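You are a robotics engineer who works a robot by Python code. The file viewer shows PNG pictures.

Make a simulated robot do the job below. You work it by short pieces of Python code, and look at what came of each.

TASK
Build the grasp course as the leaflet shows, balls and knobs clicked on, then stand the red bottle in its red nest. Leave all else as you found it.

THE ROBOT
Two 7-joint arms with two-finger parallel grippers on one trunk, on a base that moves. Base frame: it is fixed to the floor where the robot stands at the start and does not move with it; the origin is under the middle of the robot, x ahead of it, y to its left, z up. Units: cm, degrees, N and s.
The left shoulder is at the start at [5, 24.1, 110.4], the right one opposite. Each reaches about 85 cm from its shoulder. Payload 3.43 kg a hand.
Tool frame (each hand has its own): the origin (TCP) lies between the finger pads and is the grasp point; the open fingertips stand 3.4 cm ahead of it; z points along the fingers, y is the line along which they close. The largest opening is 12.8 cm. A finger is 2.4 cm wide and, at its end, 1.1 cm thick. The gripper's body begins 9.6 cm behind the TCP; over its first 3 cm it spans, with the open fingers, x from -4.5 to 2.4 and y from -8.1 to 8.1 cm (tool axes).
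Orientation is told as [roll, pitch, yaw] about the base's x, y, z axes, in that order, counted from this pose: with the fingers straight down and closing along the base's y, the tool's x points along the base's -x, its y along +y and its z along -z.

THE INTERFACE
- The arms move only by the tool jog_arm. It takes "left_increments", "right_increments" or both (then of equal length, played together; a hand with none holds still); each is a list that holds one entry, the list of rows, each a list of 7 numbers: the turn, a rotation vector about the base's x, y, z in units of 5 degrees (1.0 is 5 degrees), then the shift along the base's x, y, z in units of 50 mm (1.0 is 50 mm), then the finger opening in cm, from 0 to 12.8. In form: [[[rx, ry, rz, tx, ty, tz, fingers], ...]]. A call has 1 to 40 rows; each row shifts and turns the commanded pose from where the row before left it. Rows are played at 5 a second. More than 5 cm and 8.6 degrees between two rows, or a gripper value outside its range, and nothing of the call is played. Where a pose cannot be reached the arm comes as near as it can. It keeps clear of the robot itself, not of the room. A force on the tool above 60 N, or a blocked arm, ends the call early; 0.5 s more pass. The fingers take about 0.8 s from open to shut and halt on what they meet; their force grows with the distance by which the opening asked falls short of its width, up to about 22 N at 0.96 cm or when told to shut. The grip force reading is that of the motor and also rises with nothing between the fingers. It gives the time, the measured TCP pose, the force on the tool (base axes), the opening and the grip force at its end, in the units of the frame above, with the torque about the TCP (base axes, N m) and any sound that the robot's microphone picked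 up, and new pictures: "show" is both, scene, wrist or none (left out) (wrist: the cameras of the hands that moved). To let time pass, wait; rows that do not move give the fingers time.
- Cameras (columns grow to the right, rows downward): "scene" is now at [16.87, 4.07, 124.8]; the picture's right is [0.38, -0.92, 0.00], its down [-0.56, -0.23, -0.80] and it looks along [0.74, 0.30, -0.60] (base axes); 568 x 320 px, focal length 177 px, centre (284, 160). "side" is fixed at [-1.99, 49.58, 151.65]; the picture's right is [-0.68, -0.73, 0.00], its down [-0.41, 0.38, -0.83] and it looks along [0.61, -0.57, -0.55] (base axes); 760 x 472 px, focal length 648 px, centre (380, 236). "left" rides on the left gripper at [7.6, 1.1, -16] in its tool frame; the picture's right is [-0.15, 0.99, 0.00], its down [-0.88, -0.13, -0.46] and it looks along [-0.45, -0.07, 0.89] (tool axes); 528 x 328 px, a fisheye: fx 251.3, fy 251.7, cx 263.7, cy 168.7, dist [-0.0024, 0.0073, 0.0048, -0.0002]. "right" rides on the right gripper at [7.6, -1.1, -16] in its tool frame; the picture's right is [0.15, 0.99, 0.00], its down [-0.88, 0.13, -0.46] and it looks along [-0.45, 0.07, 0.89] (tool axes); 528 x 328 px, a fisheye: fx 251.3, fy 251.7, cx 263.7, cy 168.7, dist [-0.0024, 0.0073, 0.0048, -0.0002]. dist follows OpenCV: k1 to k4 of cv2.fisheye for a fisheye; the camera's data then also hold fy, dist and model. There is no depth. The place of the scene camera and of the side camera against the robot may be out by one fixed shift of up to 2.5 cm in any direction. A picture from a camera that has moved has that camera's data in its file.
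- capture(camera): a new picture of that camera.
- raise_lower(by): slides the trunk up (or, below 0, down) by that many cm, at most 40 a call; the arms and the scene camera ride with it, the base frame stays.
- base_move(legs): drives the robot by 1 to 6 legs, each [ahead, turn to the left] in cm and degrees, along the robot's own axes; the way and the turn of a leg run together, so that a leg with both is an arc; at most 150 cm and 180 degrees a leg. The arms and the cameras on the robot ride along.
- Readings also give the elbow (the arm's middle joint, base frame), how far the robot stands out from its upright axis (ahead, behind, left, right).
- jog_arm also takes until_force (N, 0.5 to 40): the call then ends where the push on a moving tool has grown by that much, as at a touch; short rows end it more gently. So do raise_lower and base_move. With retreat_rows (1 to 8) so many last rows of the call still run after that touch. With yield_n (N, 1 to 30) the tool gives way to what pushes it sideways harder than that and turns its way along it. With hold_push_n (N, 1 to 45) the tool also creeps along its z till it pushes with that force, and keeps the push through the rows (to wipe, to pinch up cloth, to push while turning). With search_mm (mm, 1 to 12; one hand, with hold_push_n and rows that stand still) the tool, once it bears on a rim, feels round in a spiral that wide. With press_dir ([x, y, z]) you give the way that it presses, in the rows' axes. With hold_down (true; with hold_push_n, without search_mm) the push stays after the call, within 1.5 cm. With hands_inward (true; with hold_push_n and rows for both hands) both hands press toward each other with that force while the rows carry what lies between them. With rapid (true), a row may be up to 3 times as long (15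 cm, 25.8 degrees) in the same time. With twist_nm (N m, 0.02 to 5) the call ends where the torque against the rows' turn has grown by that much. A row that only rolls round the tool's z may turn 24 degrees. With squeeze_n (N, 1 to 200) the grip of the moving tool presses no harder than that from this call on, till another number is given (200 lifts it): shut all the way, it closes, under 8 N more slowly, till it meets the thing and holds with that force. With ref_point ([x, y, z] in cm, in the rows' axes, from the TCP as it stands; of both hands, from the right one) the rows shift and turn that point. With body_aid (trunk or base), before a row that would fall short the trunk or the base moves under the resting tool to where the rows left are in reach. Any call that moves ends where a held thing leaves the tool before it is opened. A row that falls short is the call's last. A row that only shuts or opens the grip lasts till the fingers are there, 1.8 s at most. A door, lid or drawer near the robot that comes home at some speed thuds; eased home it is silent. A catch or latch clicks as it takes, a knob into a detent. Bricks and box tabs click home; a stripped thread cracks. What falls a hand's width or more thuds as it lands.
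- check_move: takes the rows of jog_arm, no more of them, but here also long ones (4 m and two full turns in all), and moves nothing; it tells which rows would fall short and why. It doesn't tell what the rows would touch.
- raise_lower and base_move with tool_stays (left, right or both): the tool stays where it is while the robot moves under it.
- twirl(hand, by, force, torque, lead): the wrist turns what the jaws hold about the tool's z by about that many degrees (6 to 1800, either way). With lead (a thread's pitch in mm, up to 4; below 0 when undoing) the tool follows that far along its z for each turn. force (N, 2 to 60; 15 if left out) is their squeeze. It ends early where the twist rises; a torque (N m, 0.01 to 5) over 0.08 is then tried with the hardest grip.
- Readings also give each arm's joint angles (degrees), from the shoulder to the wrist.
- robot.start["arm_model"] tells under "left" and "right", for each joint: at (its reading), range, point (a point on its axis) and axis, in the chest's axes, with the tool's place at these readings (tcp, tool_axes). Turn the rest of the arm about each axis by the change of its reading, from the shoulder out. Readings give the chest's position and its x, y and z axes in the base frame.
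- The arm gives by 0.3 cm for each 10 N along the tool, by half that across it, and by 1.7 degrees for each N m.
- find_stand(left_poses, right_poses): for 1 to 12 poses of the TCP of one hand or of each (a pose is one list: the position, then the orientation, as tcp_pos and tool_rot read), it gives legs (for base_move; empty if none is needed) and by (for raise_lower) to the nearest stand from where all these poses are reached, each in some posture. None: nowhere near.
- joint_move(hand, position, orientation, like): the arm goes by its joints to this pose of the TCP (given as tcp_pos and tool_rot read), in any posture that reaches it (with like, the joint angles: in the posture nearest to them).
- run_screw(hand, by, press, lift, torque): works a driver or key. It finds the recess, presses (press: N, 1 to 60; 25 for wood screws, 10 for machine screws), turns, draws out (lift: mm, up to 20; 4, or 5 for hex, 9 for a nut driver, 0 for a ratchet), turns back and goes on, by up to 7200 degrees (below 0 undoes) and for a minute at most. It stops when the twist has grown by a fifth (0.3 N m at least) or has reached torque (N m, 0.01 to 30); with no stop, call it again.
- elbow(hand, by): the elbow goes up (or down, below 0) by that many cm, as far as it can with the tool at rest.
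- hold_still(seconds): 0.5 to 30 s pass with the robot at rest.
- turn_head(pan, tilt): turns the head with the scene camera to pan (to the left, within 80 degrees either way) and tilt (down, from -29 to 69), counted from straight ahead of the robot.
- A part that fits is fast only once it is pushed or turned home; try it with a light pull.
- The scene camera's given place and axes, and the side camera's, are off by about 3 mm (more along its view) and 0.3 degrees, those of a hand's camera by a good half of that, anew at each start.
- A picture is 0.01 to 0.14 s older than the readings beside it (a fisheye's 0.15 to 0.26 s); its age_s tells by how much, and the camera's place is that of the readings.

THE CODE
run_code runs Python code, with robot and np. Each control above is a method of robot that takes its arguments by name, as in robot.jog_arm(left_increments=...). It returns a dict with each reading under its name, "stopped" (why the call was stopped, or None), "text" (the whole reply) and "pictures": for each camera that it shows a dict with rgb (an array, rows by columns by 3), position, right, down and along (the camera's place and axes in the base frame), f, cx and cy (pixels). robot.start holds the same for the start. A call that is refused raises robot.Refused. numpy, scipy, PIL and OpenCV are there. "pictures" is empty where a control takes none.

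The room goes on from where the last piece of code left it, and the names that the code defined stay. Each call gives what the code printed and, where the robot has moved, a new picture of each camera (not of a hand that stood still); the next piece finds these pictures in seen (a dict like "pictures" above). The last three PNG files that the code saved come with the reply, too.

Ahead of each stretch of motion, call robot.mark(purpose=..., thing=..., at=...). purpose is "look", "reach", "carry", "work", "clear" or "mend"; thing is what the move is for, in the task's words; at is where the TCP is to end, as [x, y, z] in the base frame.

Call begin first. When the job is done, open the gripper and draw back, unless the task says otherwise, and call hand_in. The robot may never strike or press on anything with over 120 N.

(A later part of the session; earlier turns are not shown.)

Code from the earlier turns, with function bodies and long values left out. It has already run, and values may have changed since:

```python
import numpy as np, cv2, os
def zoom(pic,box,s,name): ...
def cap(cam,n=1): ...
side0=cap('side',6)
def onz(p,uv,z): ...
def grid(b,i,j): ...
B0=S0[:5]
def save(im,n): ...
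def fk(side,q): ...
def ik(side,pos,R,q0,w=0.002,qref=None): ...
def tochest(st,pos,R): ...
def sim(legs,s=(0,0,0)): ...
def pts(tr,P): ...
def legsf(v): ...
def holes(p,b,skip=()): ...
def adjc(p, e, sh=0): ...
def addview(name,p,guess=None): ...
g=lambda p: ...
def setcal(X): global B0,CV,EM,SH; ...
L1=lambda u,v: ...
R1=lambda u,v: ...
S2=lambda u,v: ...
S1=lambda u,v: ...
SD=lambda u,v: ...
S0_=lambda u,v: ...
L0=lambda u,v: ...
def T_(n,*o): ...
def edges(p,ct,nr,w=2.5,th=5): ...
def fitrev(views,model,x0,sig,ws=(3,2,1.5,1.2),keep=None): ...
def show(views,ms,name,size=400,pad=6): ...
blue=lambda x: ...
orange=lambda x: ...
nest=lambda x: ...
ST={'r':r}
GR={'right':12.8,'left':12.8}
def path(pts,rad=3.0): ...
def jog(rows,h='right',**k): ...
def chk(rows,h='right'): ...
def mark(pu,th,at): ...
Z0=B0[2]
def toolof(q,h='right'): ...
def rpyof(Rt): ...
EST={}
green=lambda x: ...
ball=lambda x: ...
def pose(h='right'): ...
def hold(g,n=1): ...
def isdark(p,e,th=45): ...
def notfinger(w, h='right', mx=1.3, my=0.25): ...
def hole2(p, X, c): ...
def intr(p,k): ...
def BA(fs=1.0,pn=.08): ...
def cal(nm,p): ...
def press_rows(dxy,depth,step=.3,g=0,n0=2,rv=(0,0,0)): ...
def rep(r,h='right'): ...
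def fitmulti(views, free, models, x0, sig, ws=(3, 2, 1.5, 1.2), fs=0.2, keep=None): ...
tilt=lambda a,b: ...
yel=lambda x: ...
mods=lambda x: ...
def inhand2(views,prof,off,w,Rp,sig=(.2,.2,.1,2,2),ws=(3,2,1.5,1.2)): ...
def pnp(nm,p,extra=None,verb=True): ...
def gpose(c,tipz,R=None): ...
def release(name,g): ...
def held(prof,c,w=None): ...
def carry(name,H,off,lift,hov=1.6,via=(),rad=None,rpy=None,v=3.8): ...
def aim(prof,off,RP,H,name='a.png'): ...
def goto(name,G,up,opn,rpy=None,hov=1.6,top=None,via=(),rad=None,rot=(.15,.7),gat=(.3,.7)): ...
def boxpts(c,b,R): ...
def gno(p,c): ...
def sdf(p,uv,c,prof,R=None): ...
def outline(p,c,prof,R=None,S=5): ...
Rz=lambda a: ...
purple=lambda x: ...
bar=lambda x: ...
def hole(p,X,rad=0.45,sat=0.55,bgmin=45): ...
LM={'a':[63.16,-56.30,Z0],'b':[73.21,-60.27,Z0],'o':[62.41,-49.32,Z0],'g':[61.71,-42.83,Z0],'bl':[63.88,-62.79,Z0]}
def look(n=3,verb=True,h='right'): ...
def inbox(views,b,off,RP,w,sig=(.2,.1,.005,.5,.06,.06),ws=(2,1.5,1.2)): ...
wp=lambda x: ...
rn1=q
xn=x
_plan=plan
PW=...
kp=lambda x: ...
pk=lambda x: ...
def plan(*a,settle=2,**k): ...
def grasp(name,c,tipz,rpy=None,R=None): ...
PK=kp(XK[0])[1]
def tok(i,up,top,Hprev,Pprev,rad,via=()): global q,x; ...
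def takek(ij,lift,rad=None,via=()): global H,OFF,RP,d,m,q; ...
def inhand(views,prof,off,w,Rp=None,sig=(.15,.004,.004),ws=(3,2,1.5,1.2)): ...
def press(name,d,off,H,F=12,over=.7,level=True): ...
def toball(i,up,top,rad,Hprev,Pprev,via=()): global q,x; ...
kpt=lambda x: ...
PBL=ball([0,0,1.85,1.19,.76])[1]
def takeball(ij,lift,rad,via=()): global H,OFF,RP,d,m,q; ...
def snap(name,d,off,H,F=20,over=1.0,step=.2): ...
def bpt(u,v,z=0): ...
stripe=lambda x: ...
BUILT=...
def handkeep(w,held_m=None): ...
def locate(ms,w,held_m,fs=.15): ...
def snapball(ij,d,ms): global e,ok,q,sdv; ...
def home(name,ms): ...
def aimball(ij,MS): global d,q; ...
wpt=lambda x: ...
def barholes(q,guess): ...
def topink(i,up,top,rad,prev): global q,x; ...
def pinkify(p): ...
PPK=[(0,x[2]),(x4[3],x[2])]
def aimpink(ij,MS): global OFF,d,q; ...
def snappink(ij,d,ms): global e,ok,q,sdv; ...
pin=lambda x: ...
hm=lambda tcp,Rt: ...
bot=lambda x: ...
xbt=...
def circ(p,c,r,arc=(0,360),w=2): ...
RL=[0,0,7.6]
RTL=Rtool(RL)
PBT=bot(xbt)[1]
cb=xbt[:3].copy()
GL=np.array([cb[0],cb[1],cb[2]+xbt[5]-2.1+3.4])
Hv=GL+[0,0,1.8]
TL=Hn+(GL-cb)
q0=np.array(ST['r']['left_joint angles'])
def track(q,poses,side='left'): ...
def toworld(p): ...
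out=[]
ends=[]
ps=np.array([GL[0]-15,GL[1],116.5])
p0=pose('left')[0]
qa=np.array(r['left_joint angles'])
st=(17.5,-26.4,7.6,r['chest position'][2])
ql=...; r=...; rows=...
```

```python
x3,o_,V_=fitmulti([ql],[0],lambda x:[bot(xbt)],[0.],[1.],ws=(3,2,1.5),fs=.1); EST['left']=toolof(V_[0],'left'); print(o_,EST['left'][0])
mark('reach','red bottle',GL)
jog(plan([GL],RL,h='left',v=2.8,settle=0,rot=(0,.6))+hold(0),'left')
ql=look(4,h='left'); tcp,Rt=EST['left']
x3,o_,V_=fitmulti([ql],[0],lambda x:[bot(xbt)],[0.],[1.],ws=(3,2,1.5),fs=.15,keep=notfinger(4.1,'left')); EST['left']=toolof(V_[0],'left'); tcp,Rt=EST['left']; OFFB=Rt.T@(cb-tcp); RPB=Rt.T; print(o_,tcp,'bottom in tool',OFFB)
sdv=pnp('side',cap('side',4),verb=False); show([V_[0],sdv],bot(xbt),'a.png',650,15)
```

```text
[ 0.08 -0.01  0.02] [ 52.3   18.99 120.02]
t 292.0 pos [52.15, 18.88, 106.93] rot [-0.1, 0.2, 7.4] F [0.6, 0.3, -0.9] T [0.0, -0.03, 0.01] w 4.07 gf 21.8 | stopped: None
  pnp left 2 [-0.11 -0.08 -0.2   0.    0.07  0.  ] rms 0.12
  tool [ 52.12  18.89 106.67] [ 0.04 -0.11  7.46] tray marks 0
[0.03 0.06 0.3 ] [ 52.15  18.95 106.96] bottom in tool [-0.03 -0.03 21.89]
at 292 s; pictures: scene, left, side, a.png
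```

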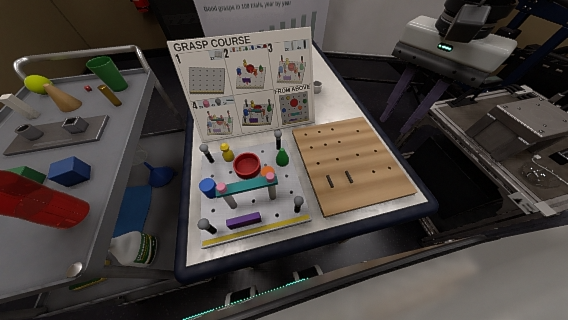

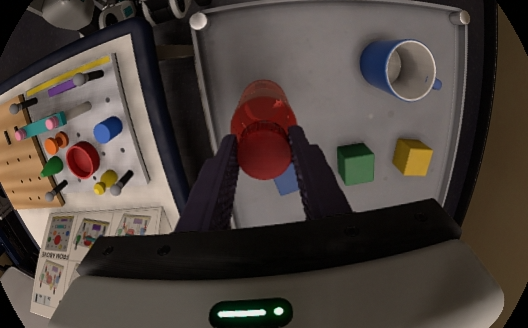

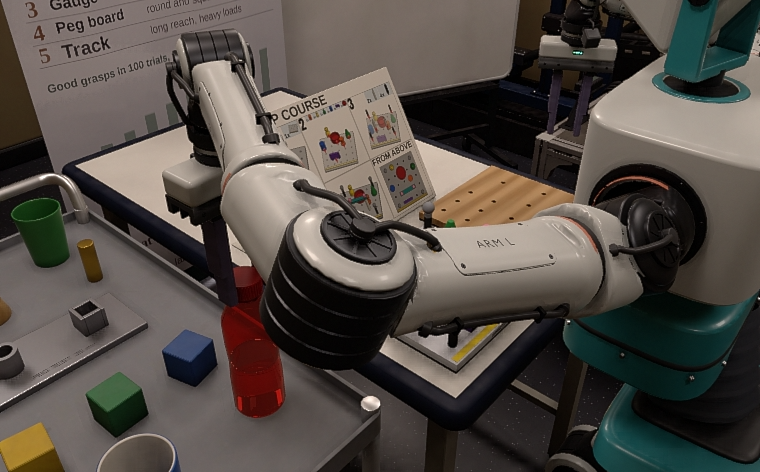

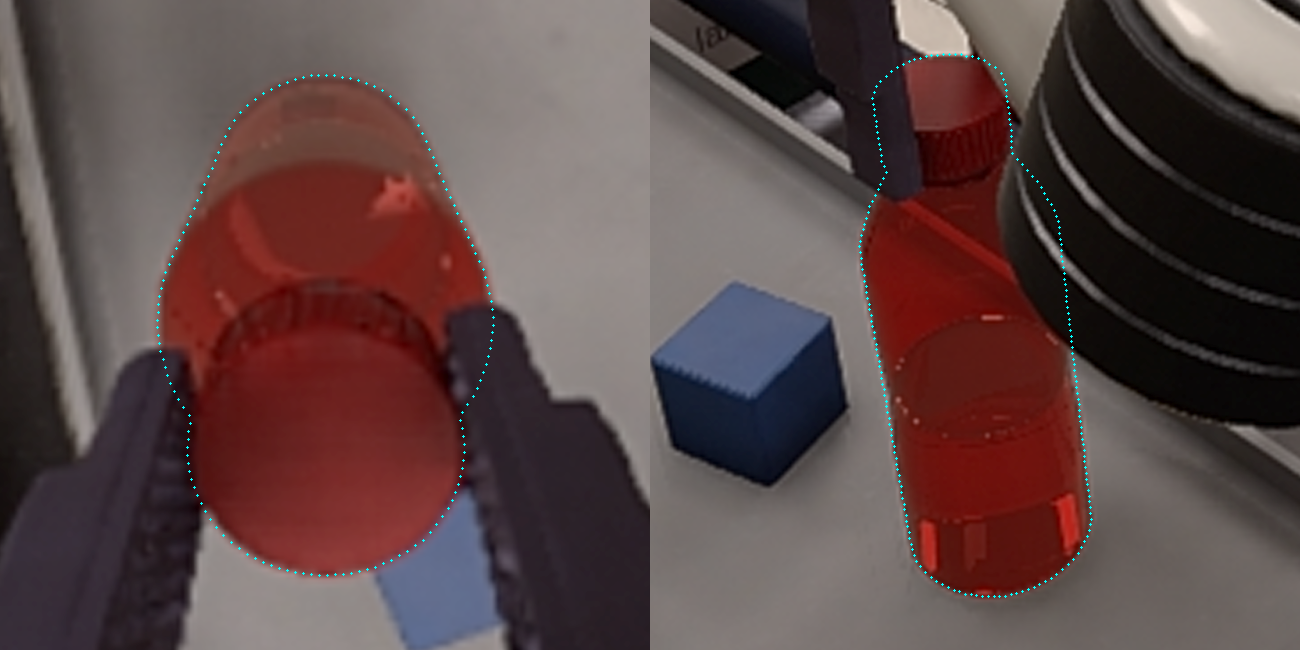

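```python
p0,Ra=pose('left'); Nc=grid(B0,1,2)+[.04,-.01,0]; tgt=Nc+[0,0,4.3]-Ra@OFFB
mark('carry','red bottle',tgt)
rows=plan([p0+[0,0,6.8],np.r_[tgt[:2],p0[2]+6.8],tgt],None,h='left',rad=[2.8,3],v=3,acc=.6,v0=.4,settle=3); r=jog(rows,'left'); print(r['left_joint angles'],r['chest position'])
ql=look(4,h='left'); tcp,Rt=EST['left']; sdv=pnp('side',cap('side',4)); scv=pnp('scene',cap('scene',4))
mbt=lambda x:(tcp+Rt@OFFB+x[:3],PBT,tilt(x[3],x[4])@Rt@RPB)
print('predicted bottom - nest',mbt(np.zeros(5))[0]-Nc)
save(show([ql,sdv,scv],[mbt(np.zeros(5)),BUILT['nest']],None,520,8),'a.png')
```

```text
t 297.3 pos [62.61, -21.06, 106.29] rot [-0.1, 0.2, 7.4] F [0.5, -0.5, -2.4] T [-0.02, -0.01, 0.02] w 4.07 gf 21.8 | stopped: None
[125.5, 5.5, -113.7, 79.8, 129.0, -80.3, 63.1] [17.62, -26.29, 116.24]
  pnp left 5 [ 0.03 -0.13  0.07 -0.03 -0.   -0.1 ] rms 0.09
  tool [ 62.71 -21.07 106.33] [-0.03 -0.1   7.43] tray marks 0
  pnp side 3 [ 0.   -0.    0.    0.   -0.01 -0.01] rms 0.04
  pnp scene 6 [ 0.02 -0.05  0.04 -0.03 -0.02 -0.04] rms 0.12
predicted bottom - nest [-0.01 -0.07  4.37]
at 297 s; pictures: scene, left, side, a.png
```

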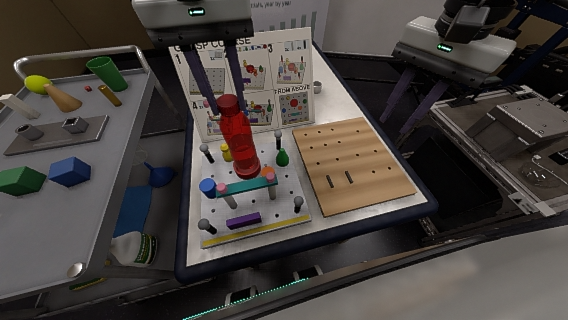

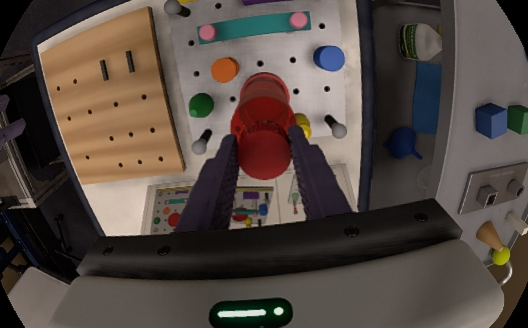

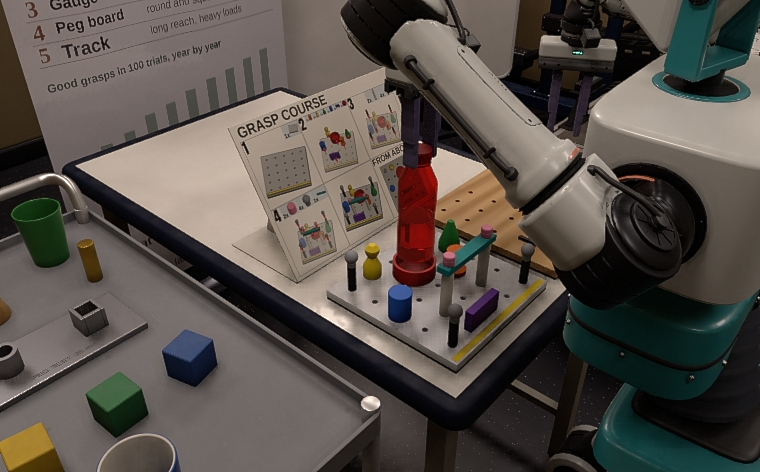

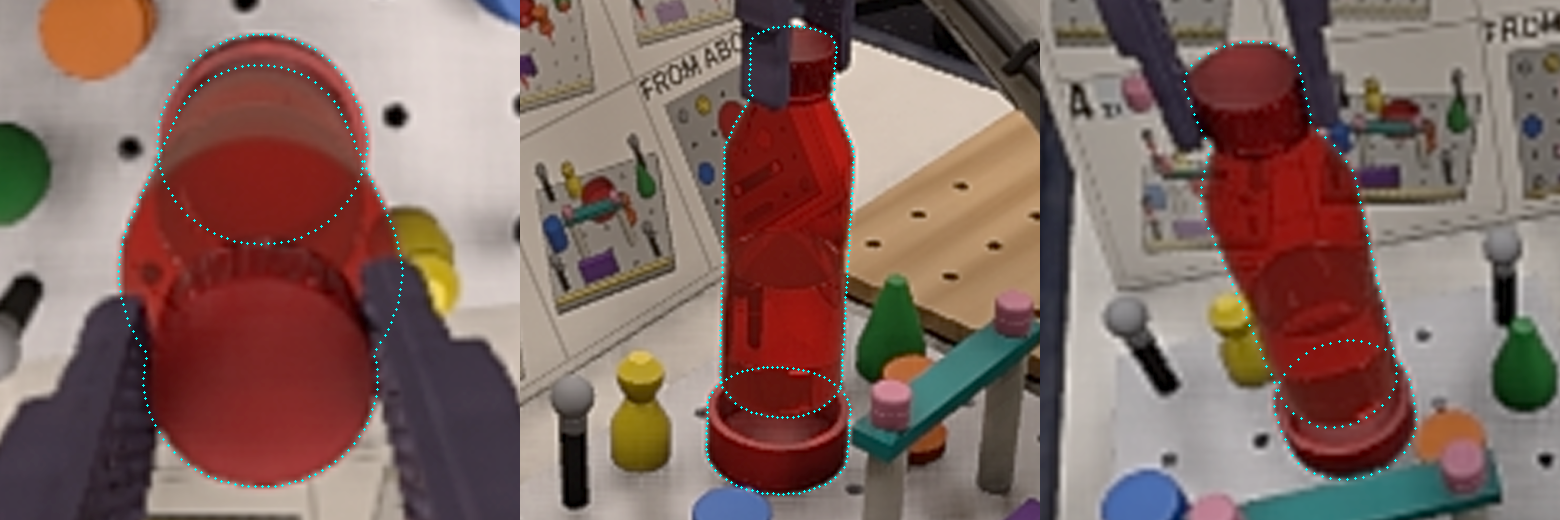

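```python
xf=fitrev([ql,sdv,scv],mbt,np.zeros(5),[.2,.2,.1,.6,.6],keep=notfinger(4.1,'left'),ws=(2,1.5,1.2)); d=Nc-mbt(xf)[0]; print(xf,'to go',d)
mark('carry','red bottle',tcp+d+[0,0,.55])
r=jog(press_rows(np.clip(d[:2],-.25,.25),-d[2]+.1,step=.35),'left',until_force=4.5)
ql=look(4,h='left'); tcp,Rt=EST['left']; sdv=pnp('side',cap('side',4),verb=False); scv=pnp('scene',cap('scene',4),verb=False)
xf=fitrev([ql,sdv,scv],mbt,xf,[.2,.2,.1,.6,.6],keep=notfinger(4.1,'left'),ws=(2,1.5,1.2)); print('bottom - nest base',mbt(xf)[0]-Nc,xf)
print('nest floor edge',[ (z,circ(rn1,xn[:3]+[0,0,z],3.5,(-60,60))) for z in (.4,.7)])
save(show([ql,sdv,scv],[mbt(xf),BUILT['nest']],None,520,8),'a.png')
```

```text
[ 0.02 -0.08 -0.05 -0.26  0.02] to go [-0.01  0.15 -4.32]
t 300.4 pos [62.51, -21.03, 102.45] rot [-0.1, 0.2, 7.4] F [-0.1, 0.3, -1.5] T [0.01, -0.01, -0.03] w 4.07 gf 22.3 | stopped: stopped in row 13 (left hand): the force on the tool changed by as much as was asked; the commanded pose now lies on the row's line, as far along as the tool got
  pnp left 6 [ 0.03 -0.07  0.14 -0.04 -0.02 -0.01] rms 0.06
  tool [ 62.72 -20.98 102.58] [0.01 0.05 7.34] tray marks 0
bottom - nest base [-0.05 -0.03  0.58] [ 0.01 -0.05 -0.04 -0.17 -0.02]
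nest floor edge [(0.4, (array([ 84.51, -56.24,  79.61]), np.float64(3.4791734012875395))), (0.7, (array([ 84.35, -56.23,  79.91]), np.float64(3.4317934284297804)))]
at 300 s; pictures: scene, left, side, a.png
```

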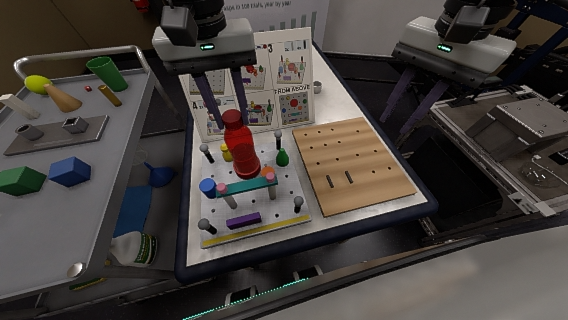

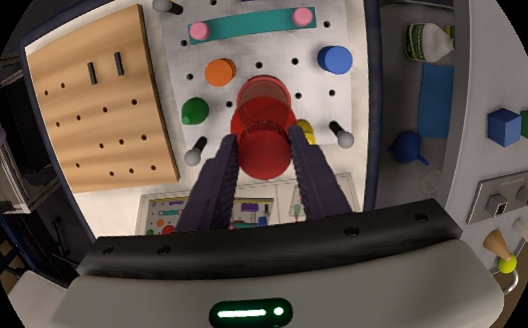

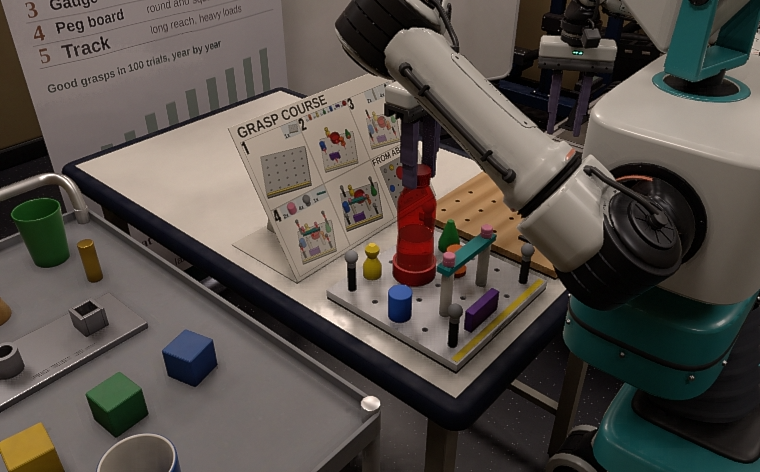

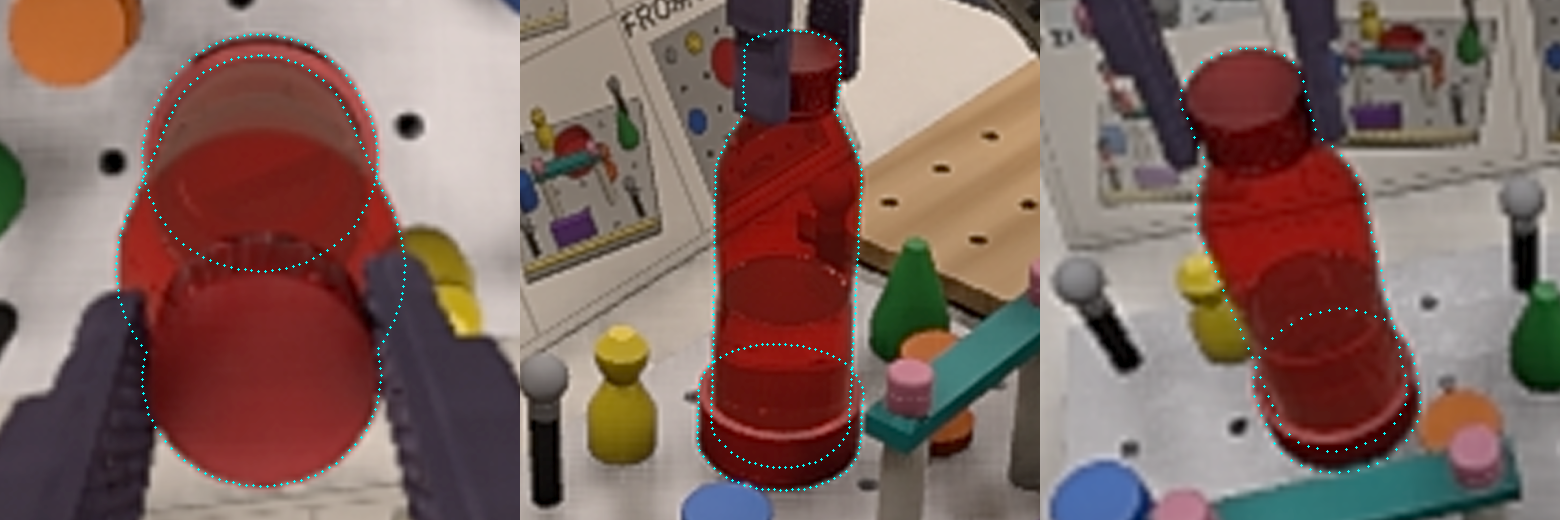

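```python
p0,Ra=pose('left'); end=np.array([54,4,114.]); mark('clear','red bottle',end)
GR['left']=7.0
rows=hold(7.0)+plan([p0+[0,0,8],end],None,h='left',rad=3.5,grip=9,gat=(.1,.5),settle=1); chk(rows,'left'); r=jog(rows,'left')
sdv=pnp('side',cap('side',6)); scv=pnp('scene',cap('scene',5)); ql=look(4,h='left')
parts={'orange':BUILT['orange'],'yellow':BUILT['yellow'],'green':BUILT['green'],'blue':BUILT['blue'],'purple':BUILT['purple'],'nest':BUILT['nest'],'w1':(grid(B0,3,1),PW[:2]),'w2':(grid(B0,3,3),PW[:2]),'bar':BUILT['bar'],'bottle':(Nc+[0,0,.6],PBT)}
for ij in((0,0),(0,4),(4,0),(4,4)): parts['post%d%d'%ij]=(grid(B0,*ij),PK[:2]); parts['ball%d%d'%ij]=(grid(B0,*ij)+[0,0,5.02],PBL)
for ij in((3,1),(3,3)): parts['knob%d%d'%ij]=(grid(B0,*ij)+[0,0,10.3],PPK)
for k,m_ in parts.items():
    vs=[sdv,scv,ql]; vs=[pinkify(p) for p in vs] if k.startswith('knob') else vs
    print(k,fitrev(vs,lambda x:(m_[0]+x,)+tuple(m_[1:]),np.zeros(3),[.15,.15,.15],ws=(1.5,1.2)),end='; ')
show([sdv],list(parts.values()),'a.png',1100,6); zoom(scv,(180,80,330,260),6,'b.png')
# surroundings, start against now
print('\ntray holes',[ (k,(onz(scv,hole(scv,X_),Z0)[0]-X_)[:2].round(2).tolist()) for k,X_ in LM.items() if hole(scv,X_) is not None])
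save(np.hstack([side0['rgb'],sdv['rgb']]),'c.png')
```

```text
15 rows: every row is in reach
t 304.1 pos [53.82, 3.94, 113.93] rot [0.0, 0.3, 7.4] F [-0.8, 0.5, 0.6] T [-0.01, -0.01, 0.01] w 8.98 gf 0.1 | stopped: None
  pnp side 3 [ 0.01 -0.    0.    0.   -0.01 -0.01] rms 0.04
  pnp scene 4 [ 0.01 -0.05  0.02 -0.03 -0.02 -0.03] rms 0.03
  pnp left 4 [ 0.12 -0.16 -0.11  0.03 -0.05 -0.25] rms 0.21
  tool [ 54.05   3.86 113.86] [0.23 0.07 7.18] tray marks 0
orange [-0.11  0.17  0.13]; yellow [ 0.04 -0.05  0.01]; green [0.01 0.03 0.02]; blue [-0.02 -0.06  0.02]; purple [0.   0.02 0.03]; nest [0.01 0.04 0.03]; w1 [-0.03 -0.03 -0.02]; w2 [ 0.01 -0.06 -0.01]; bar [-0.    0.04  0.08]; bottle [-0.04 -0.02 -0.15]; post00 [ 0.   -0.04 -0.  ]; ball00 [ 0.   -0.05  0.03]; post04 [-0.09 -0.04 -0.02]; ball04 [-0.01 -0.05  0.02]; post40 [-0.01 -0.06  0.03]; ball40 [ 0.   -0.07 -0.01]; post44 [-0.03 -0.01  0.05]; ball44 [ 0.04 -0.01 -0.14]; knob31 [-0.03 -0.03  0.05]; knob33 [-0.01 -0.12  0.11]; 
tray holes [('a', [-0.12, 0.09]), ('b', [-0.31, 0.24]), ('o', [0.02, -0.05]), ('g', [0.05, -0.07]), ('bl', [-0.2, 0.11]), ('w1', [0.53, -0.0]), ('w2', [0.37, -0.12]), ('k4', [0.01, 0.07]), ('k1', [-0.08, -0.01]), ('k2', [-0.05, 0.01]), ('k3', [-0.06, -0.01])]
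at 304 s; pictures: scene, left, side, a.png, b.png, c.png
```

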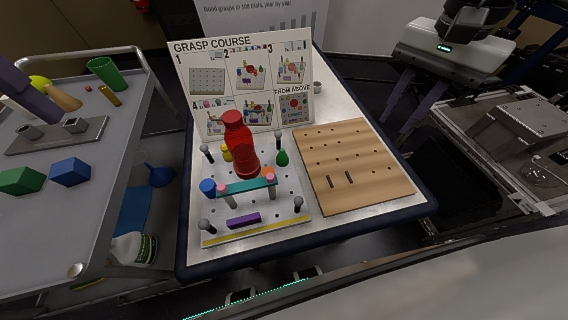

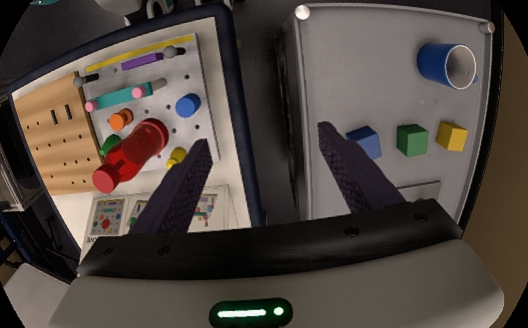

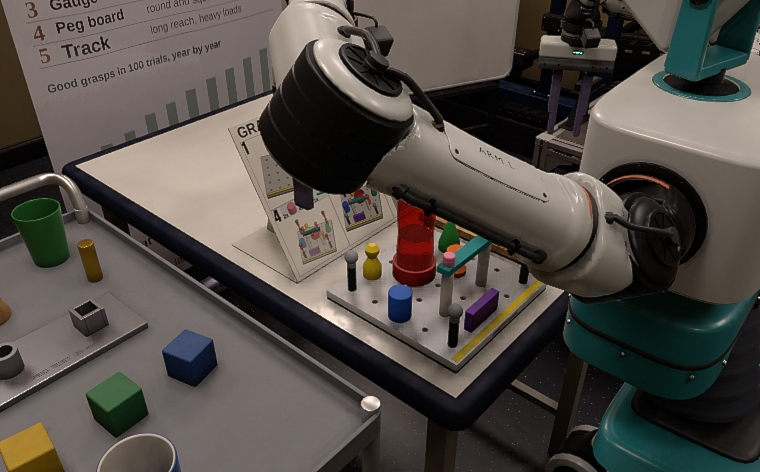

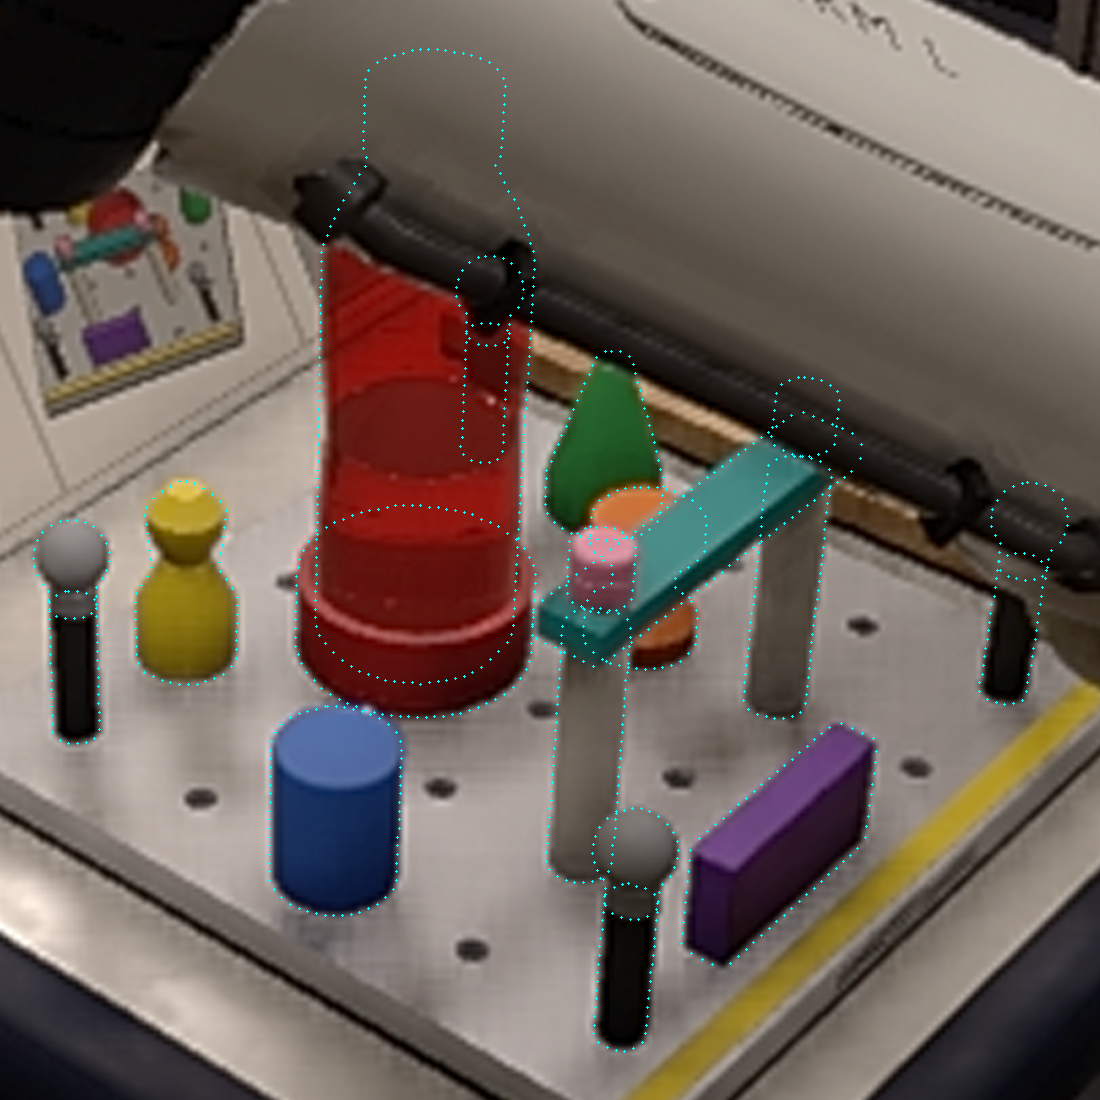

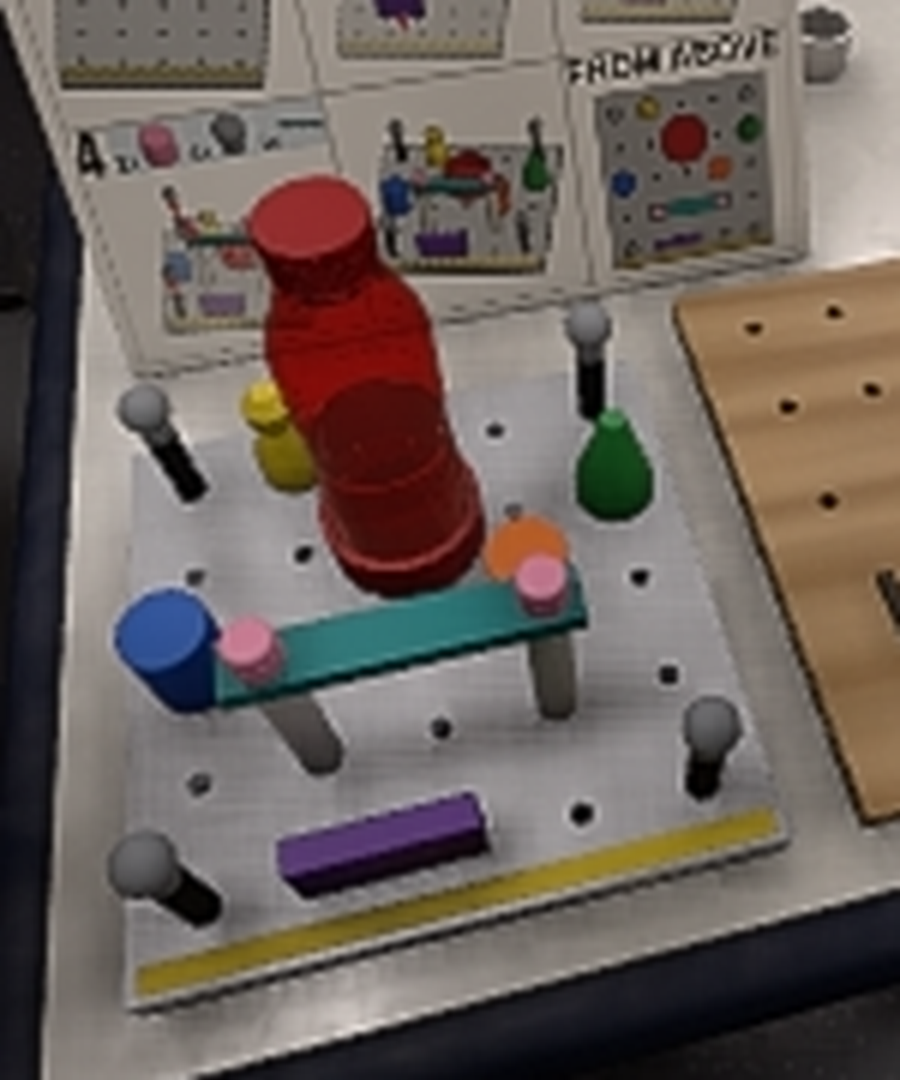

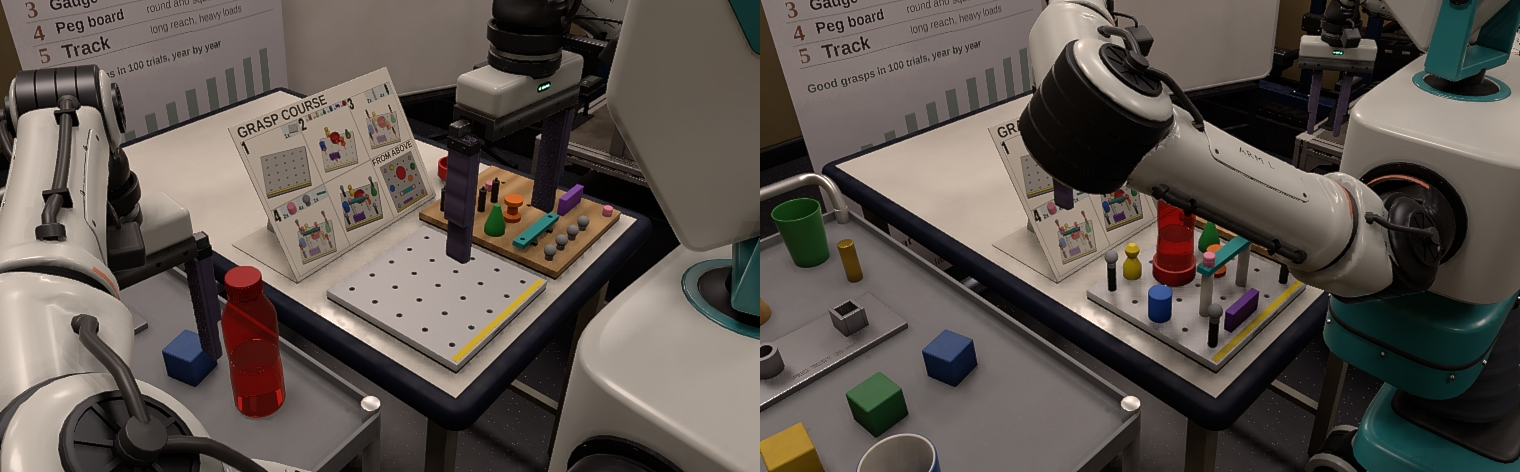

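Request:
hand_in()

```text
Handed in.
```

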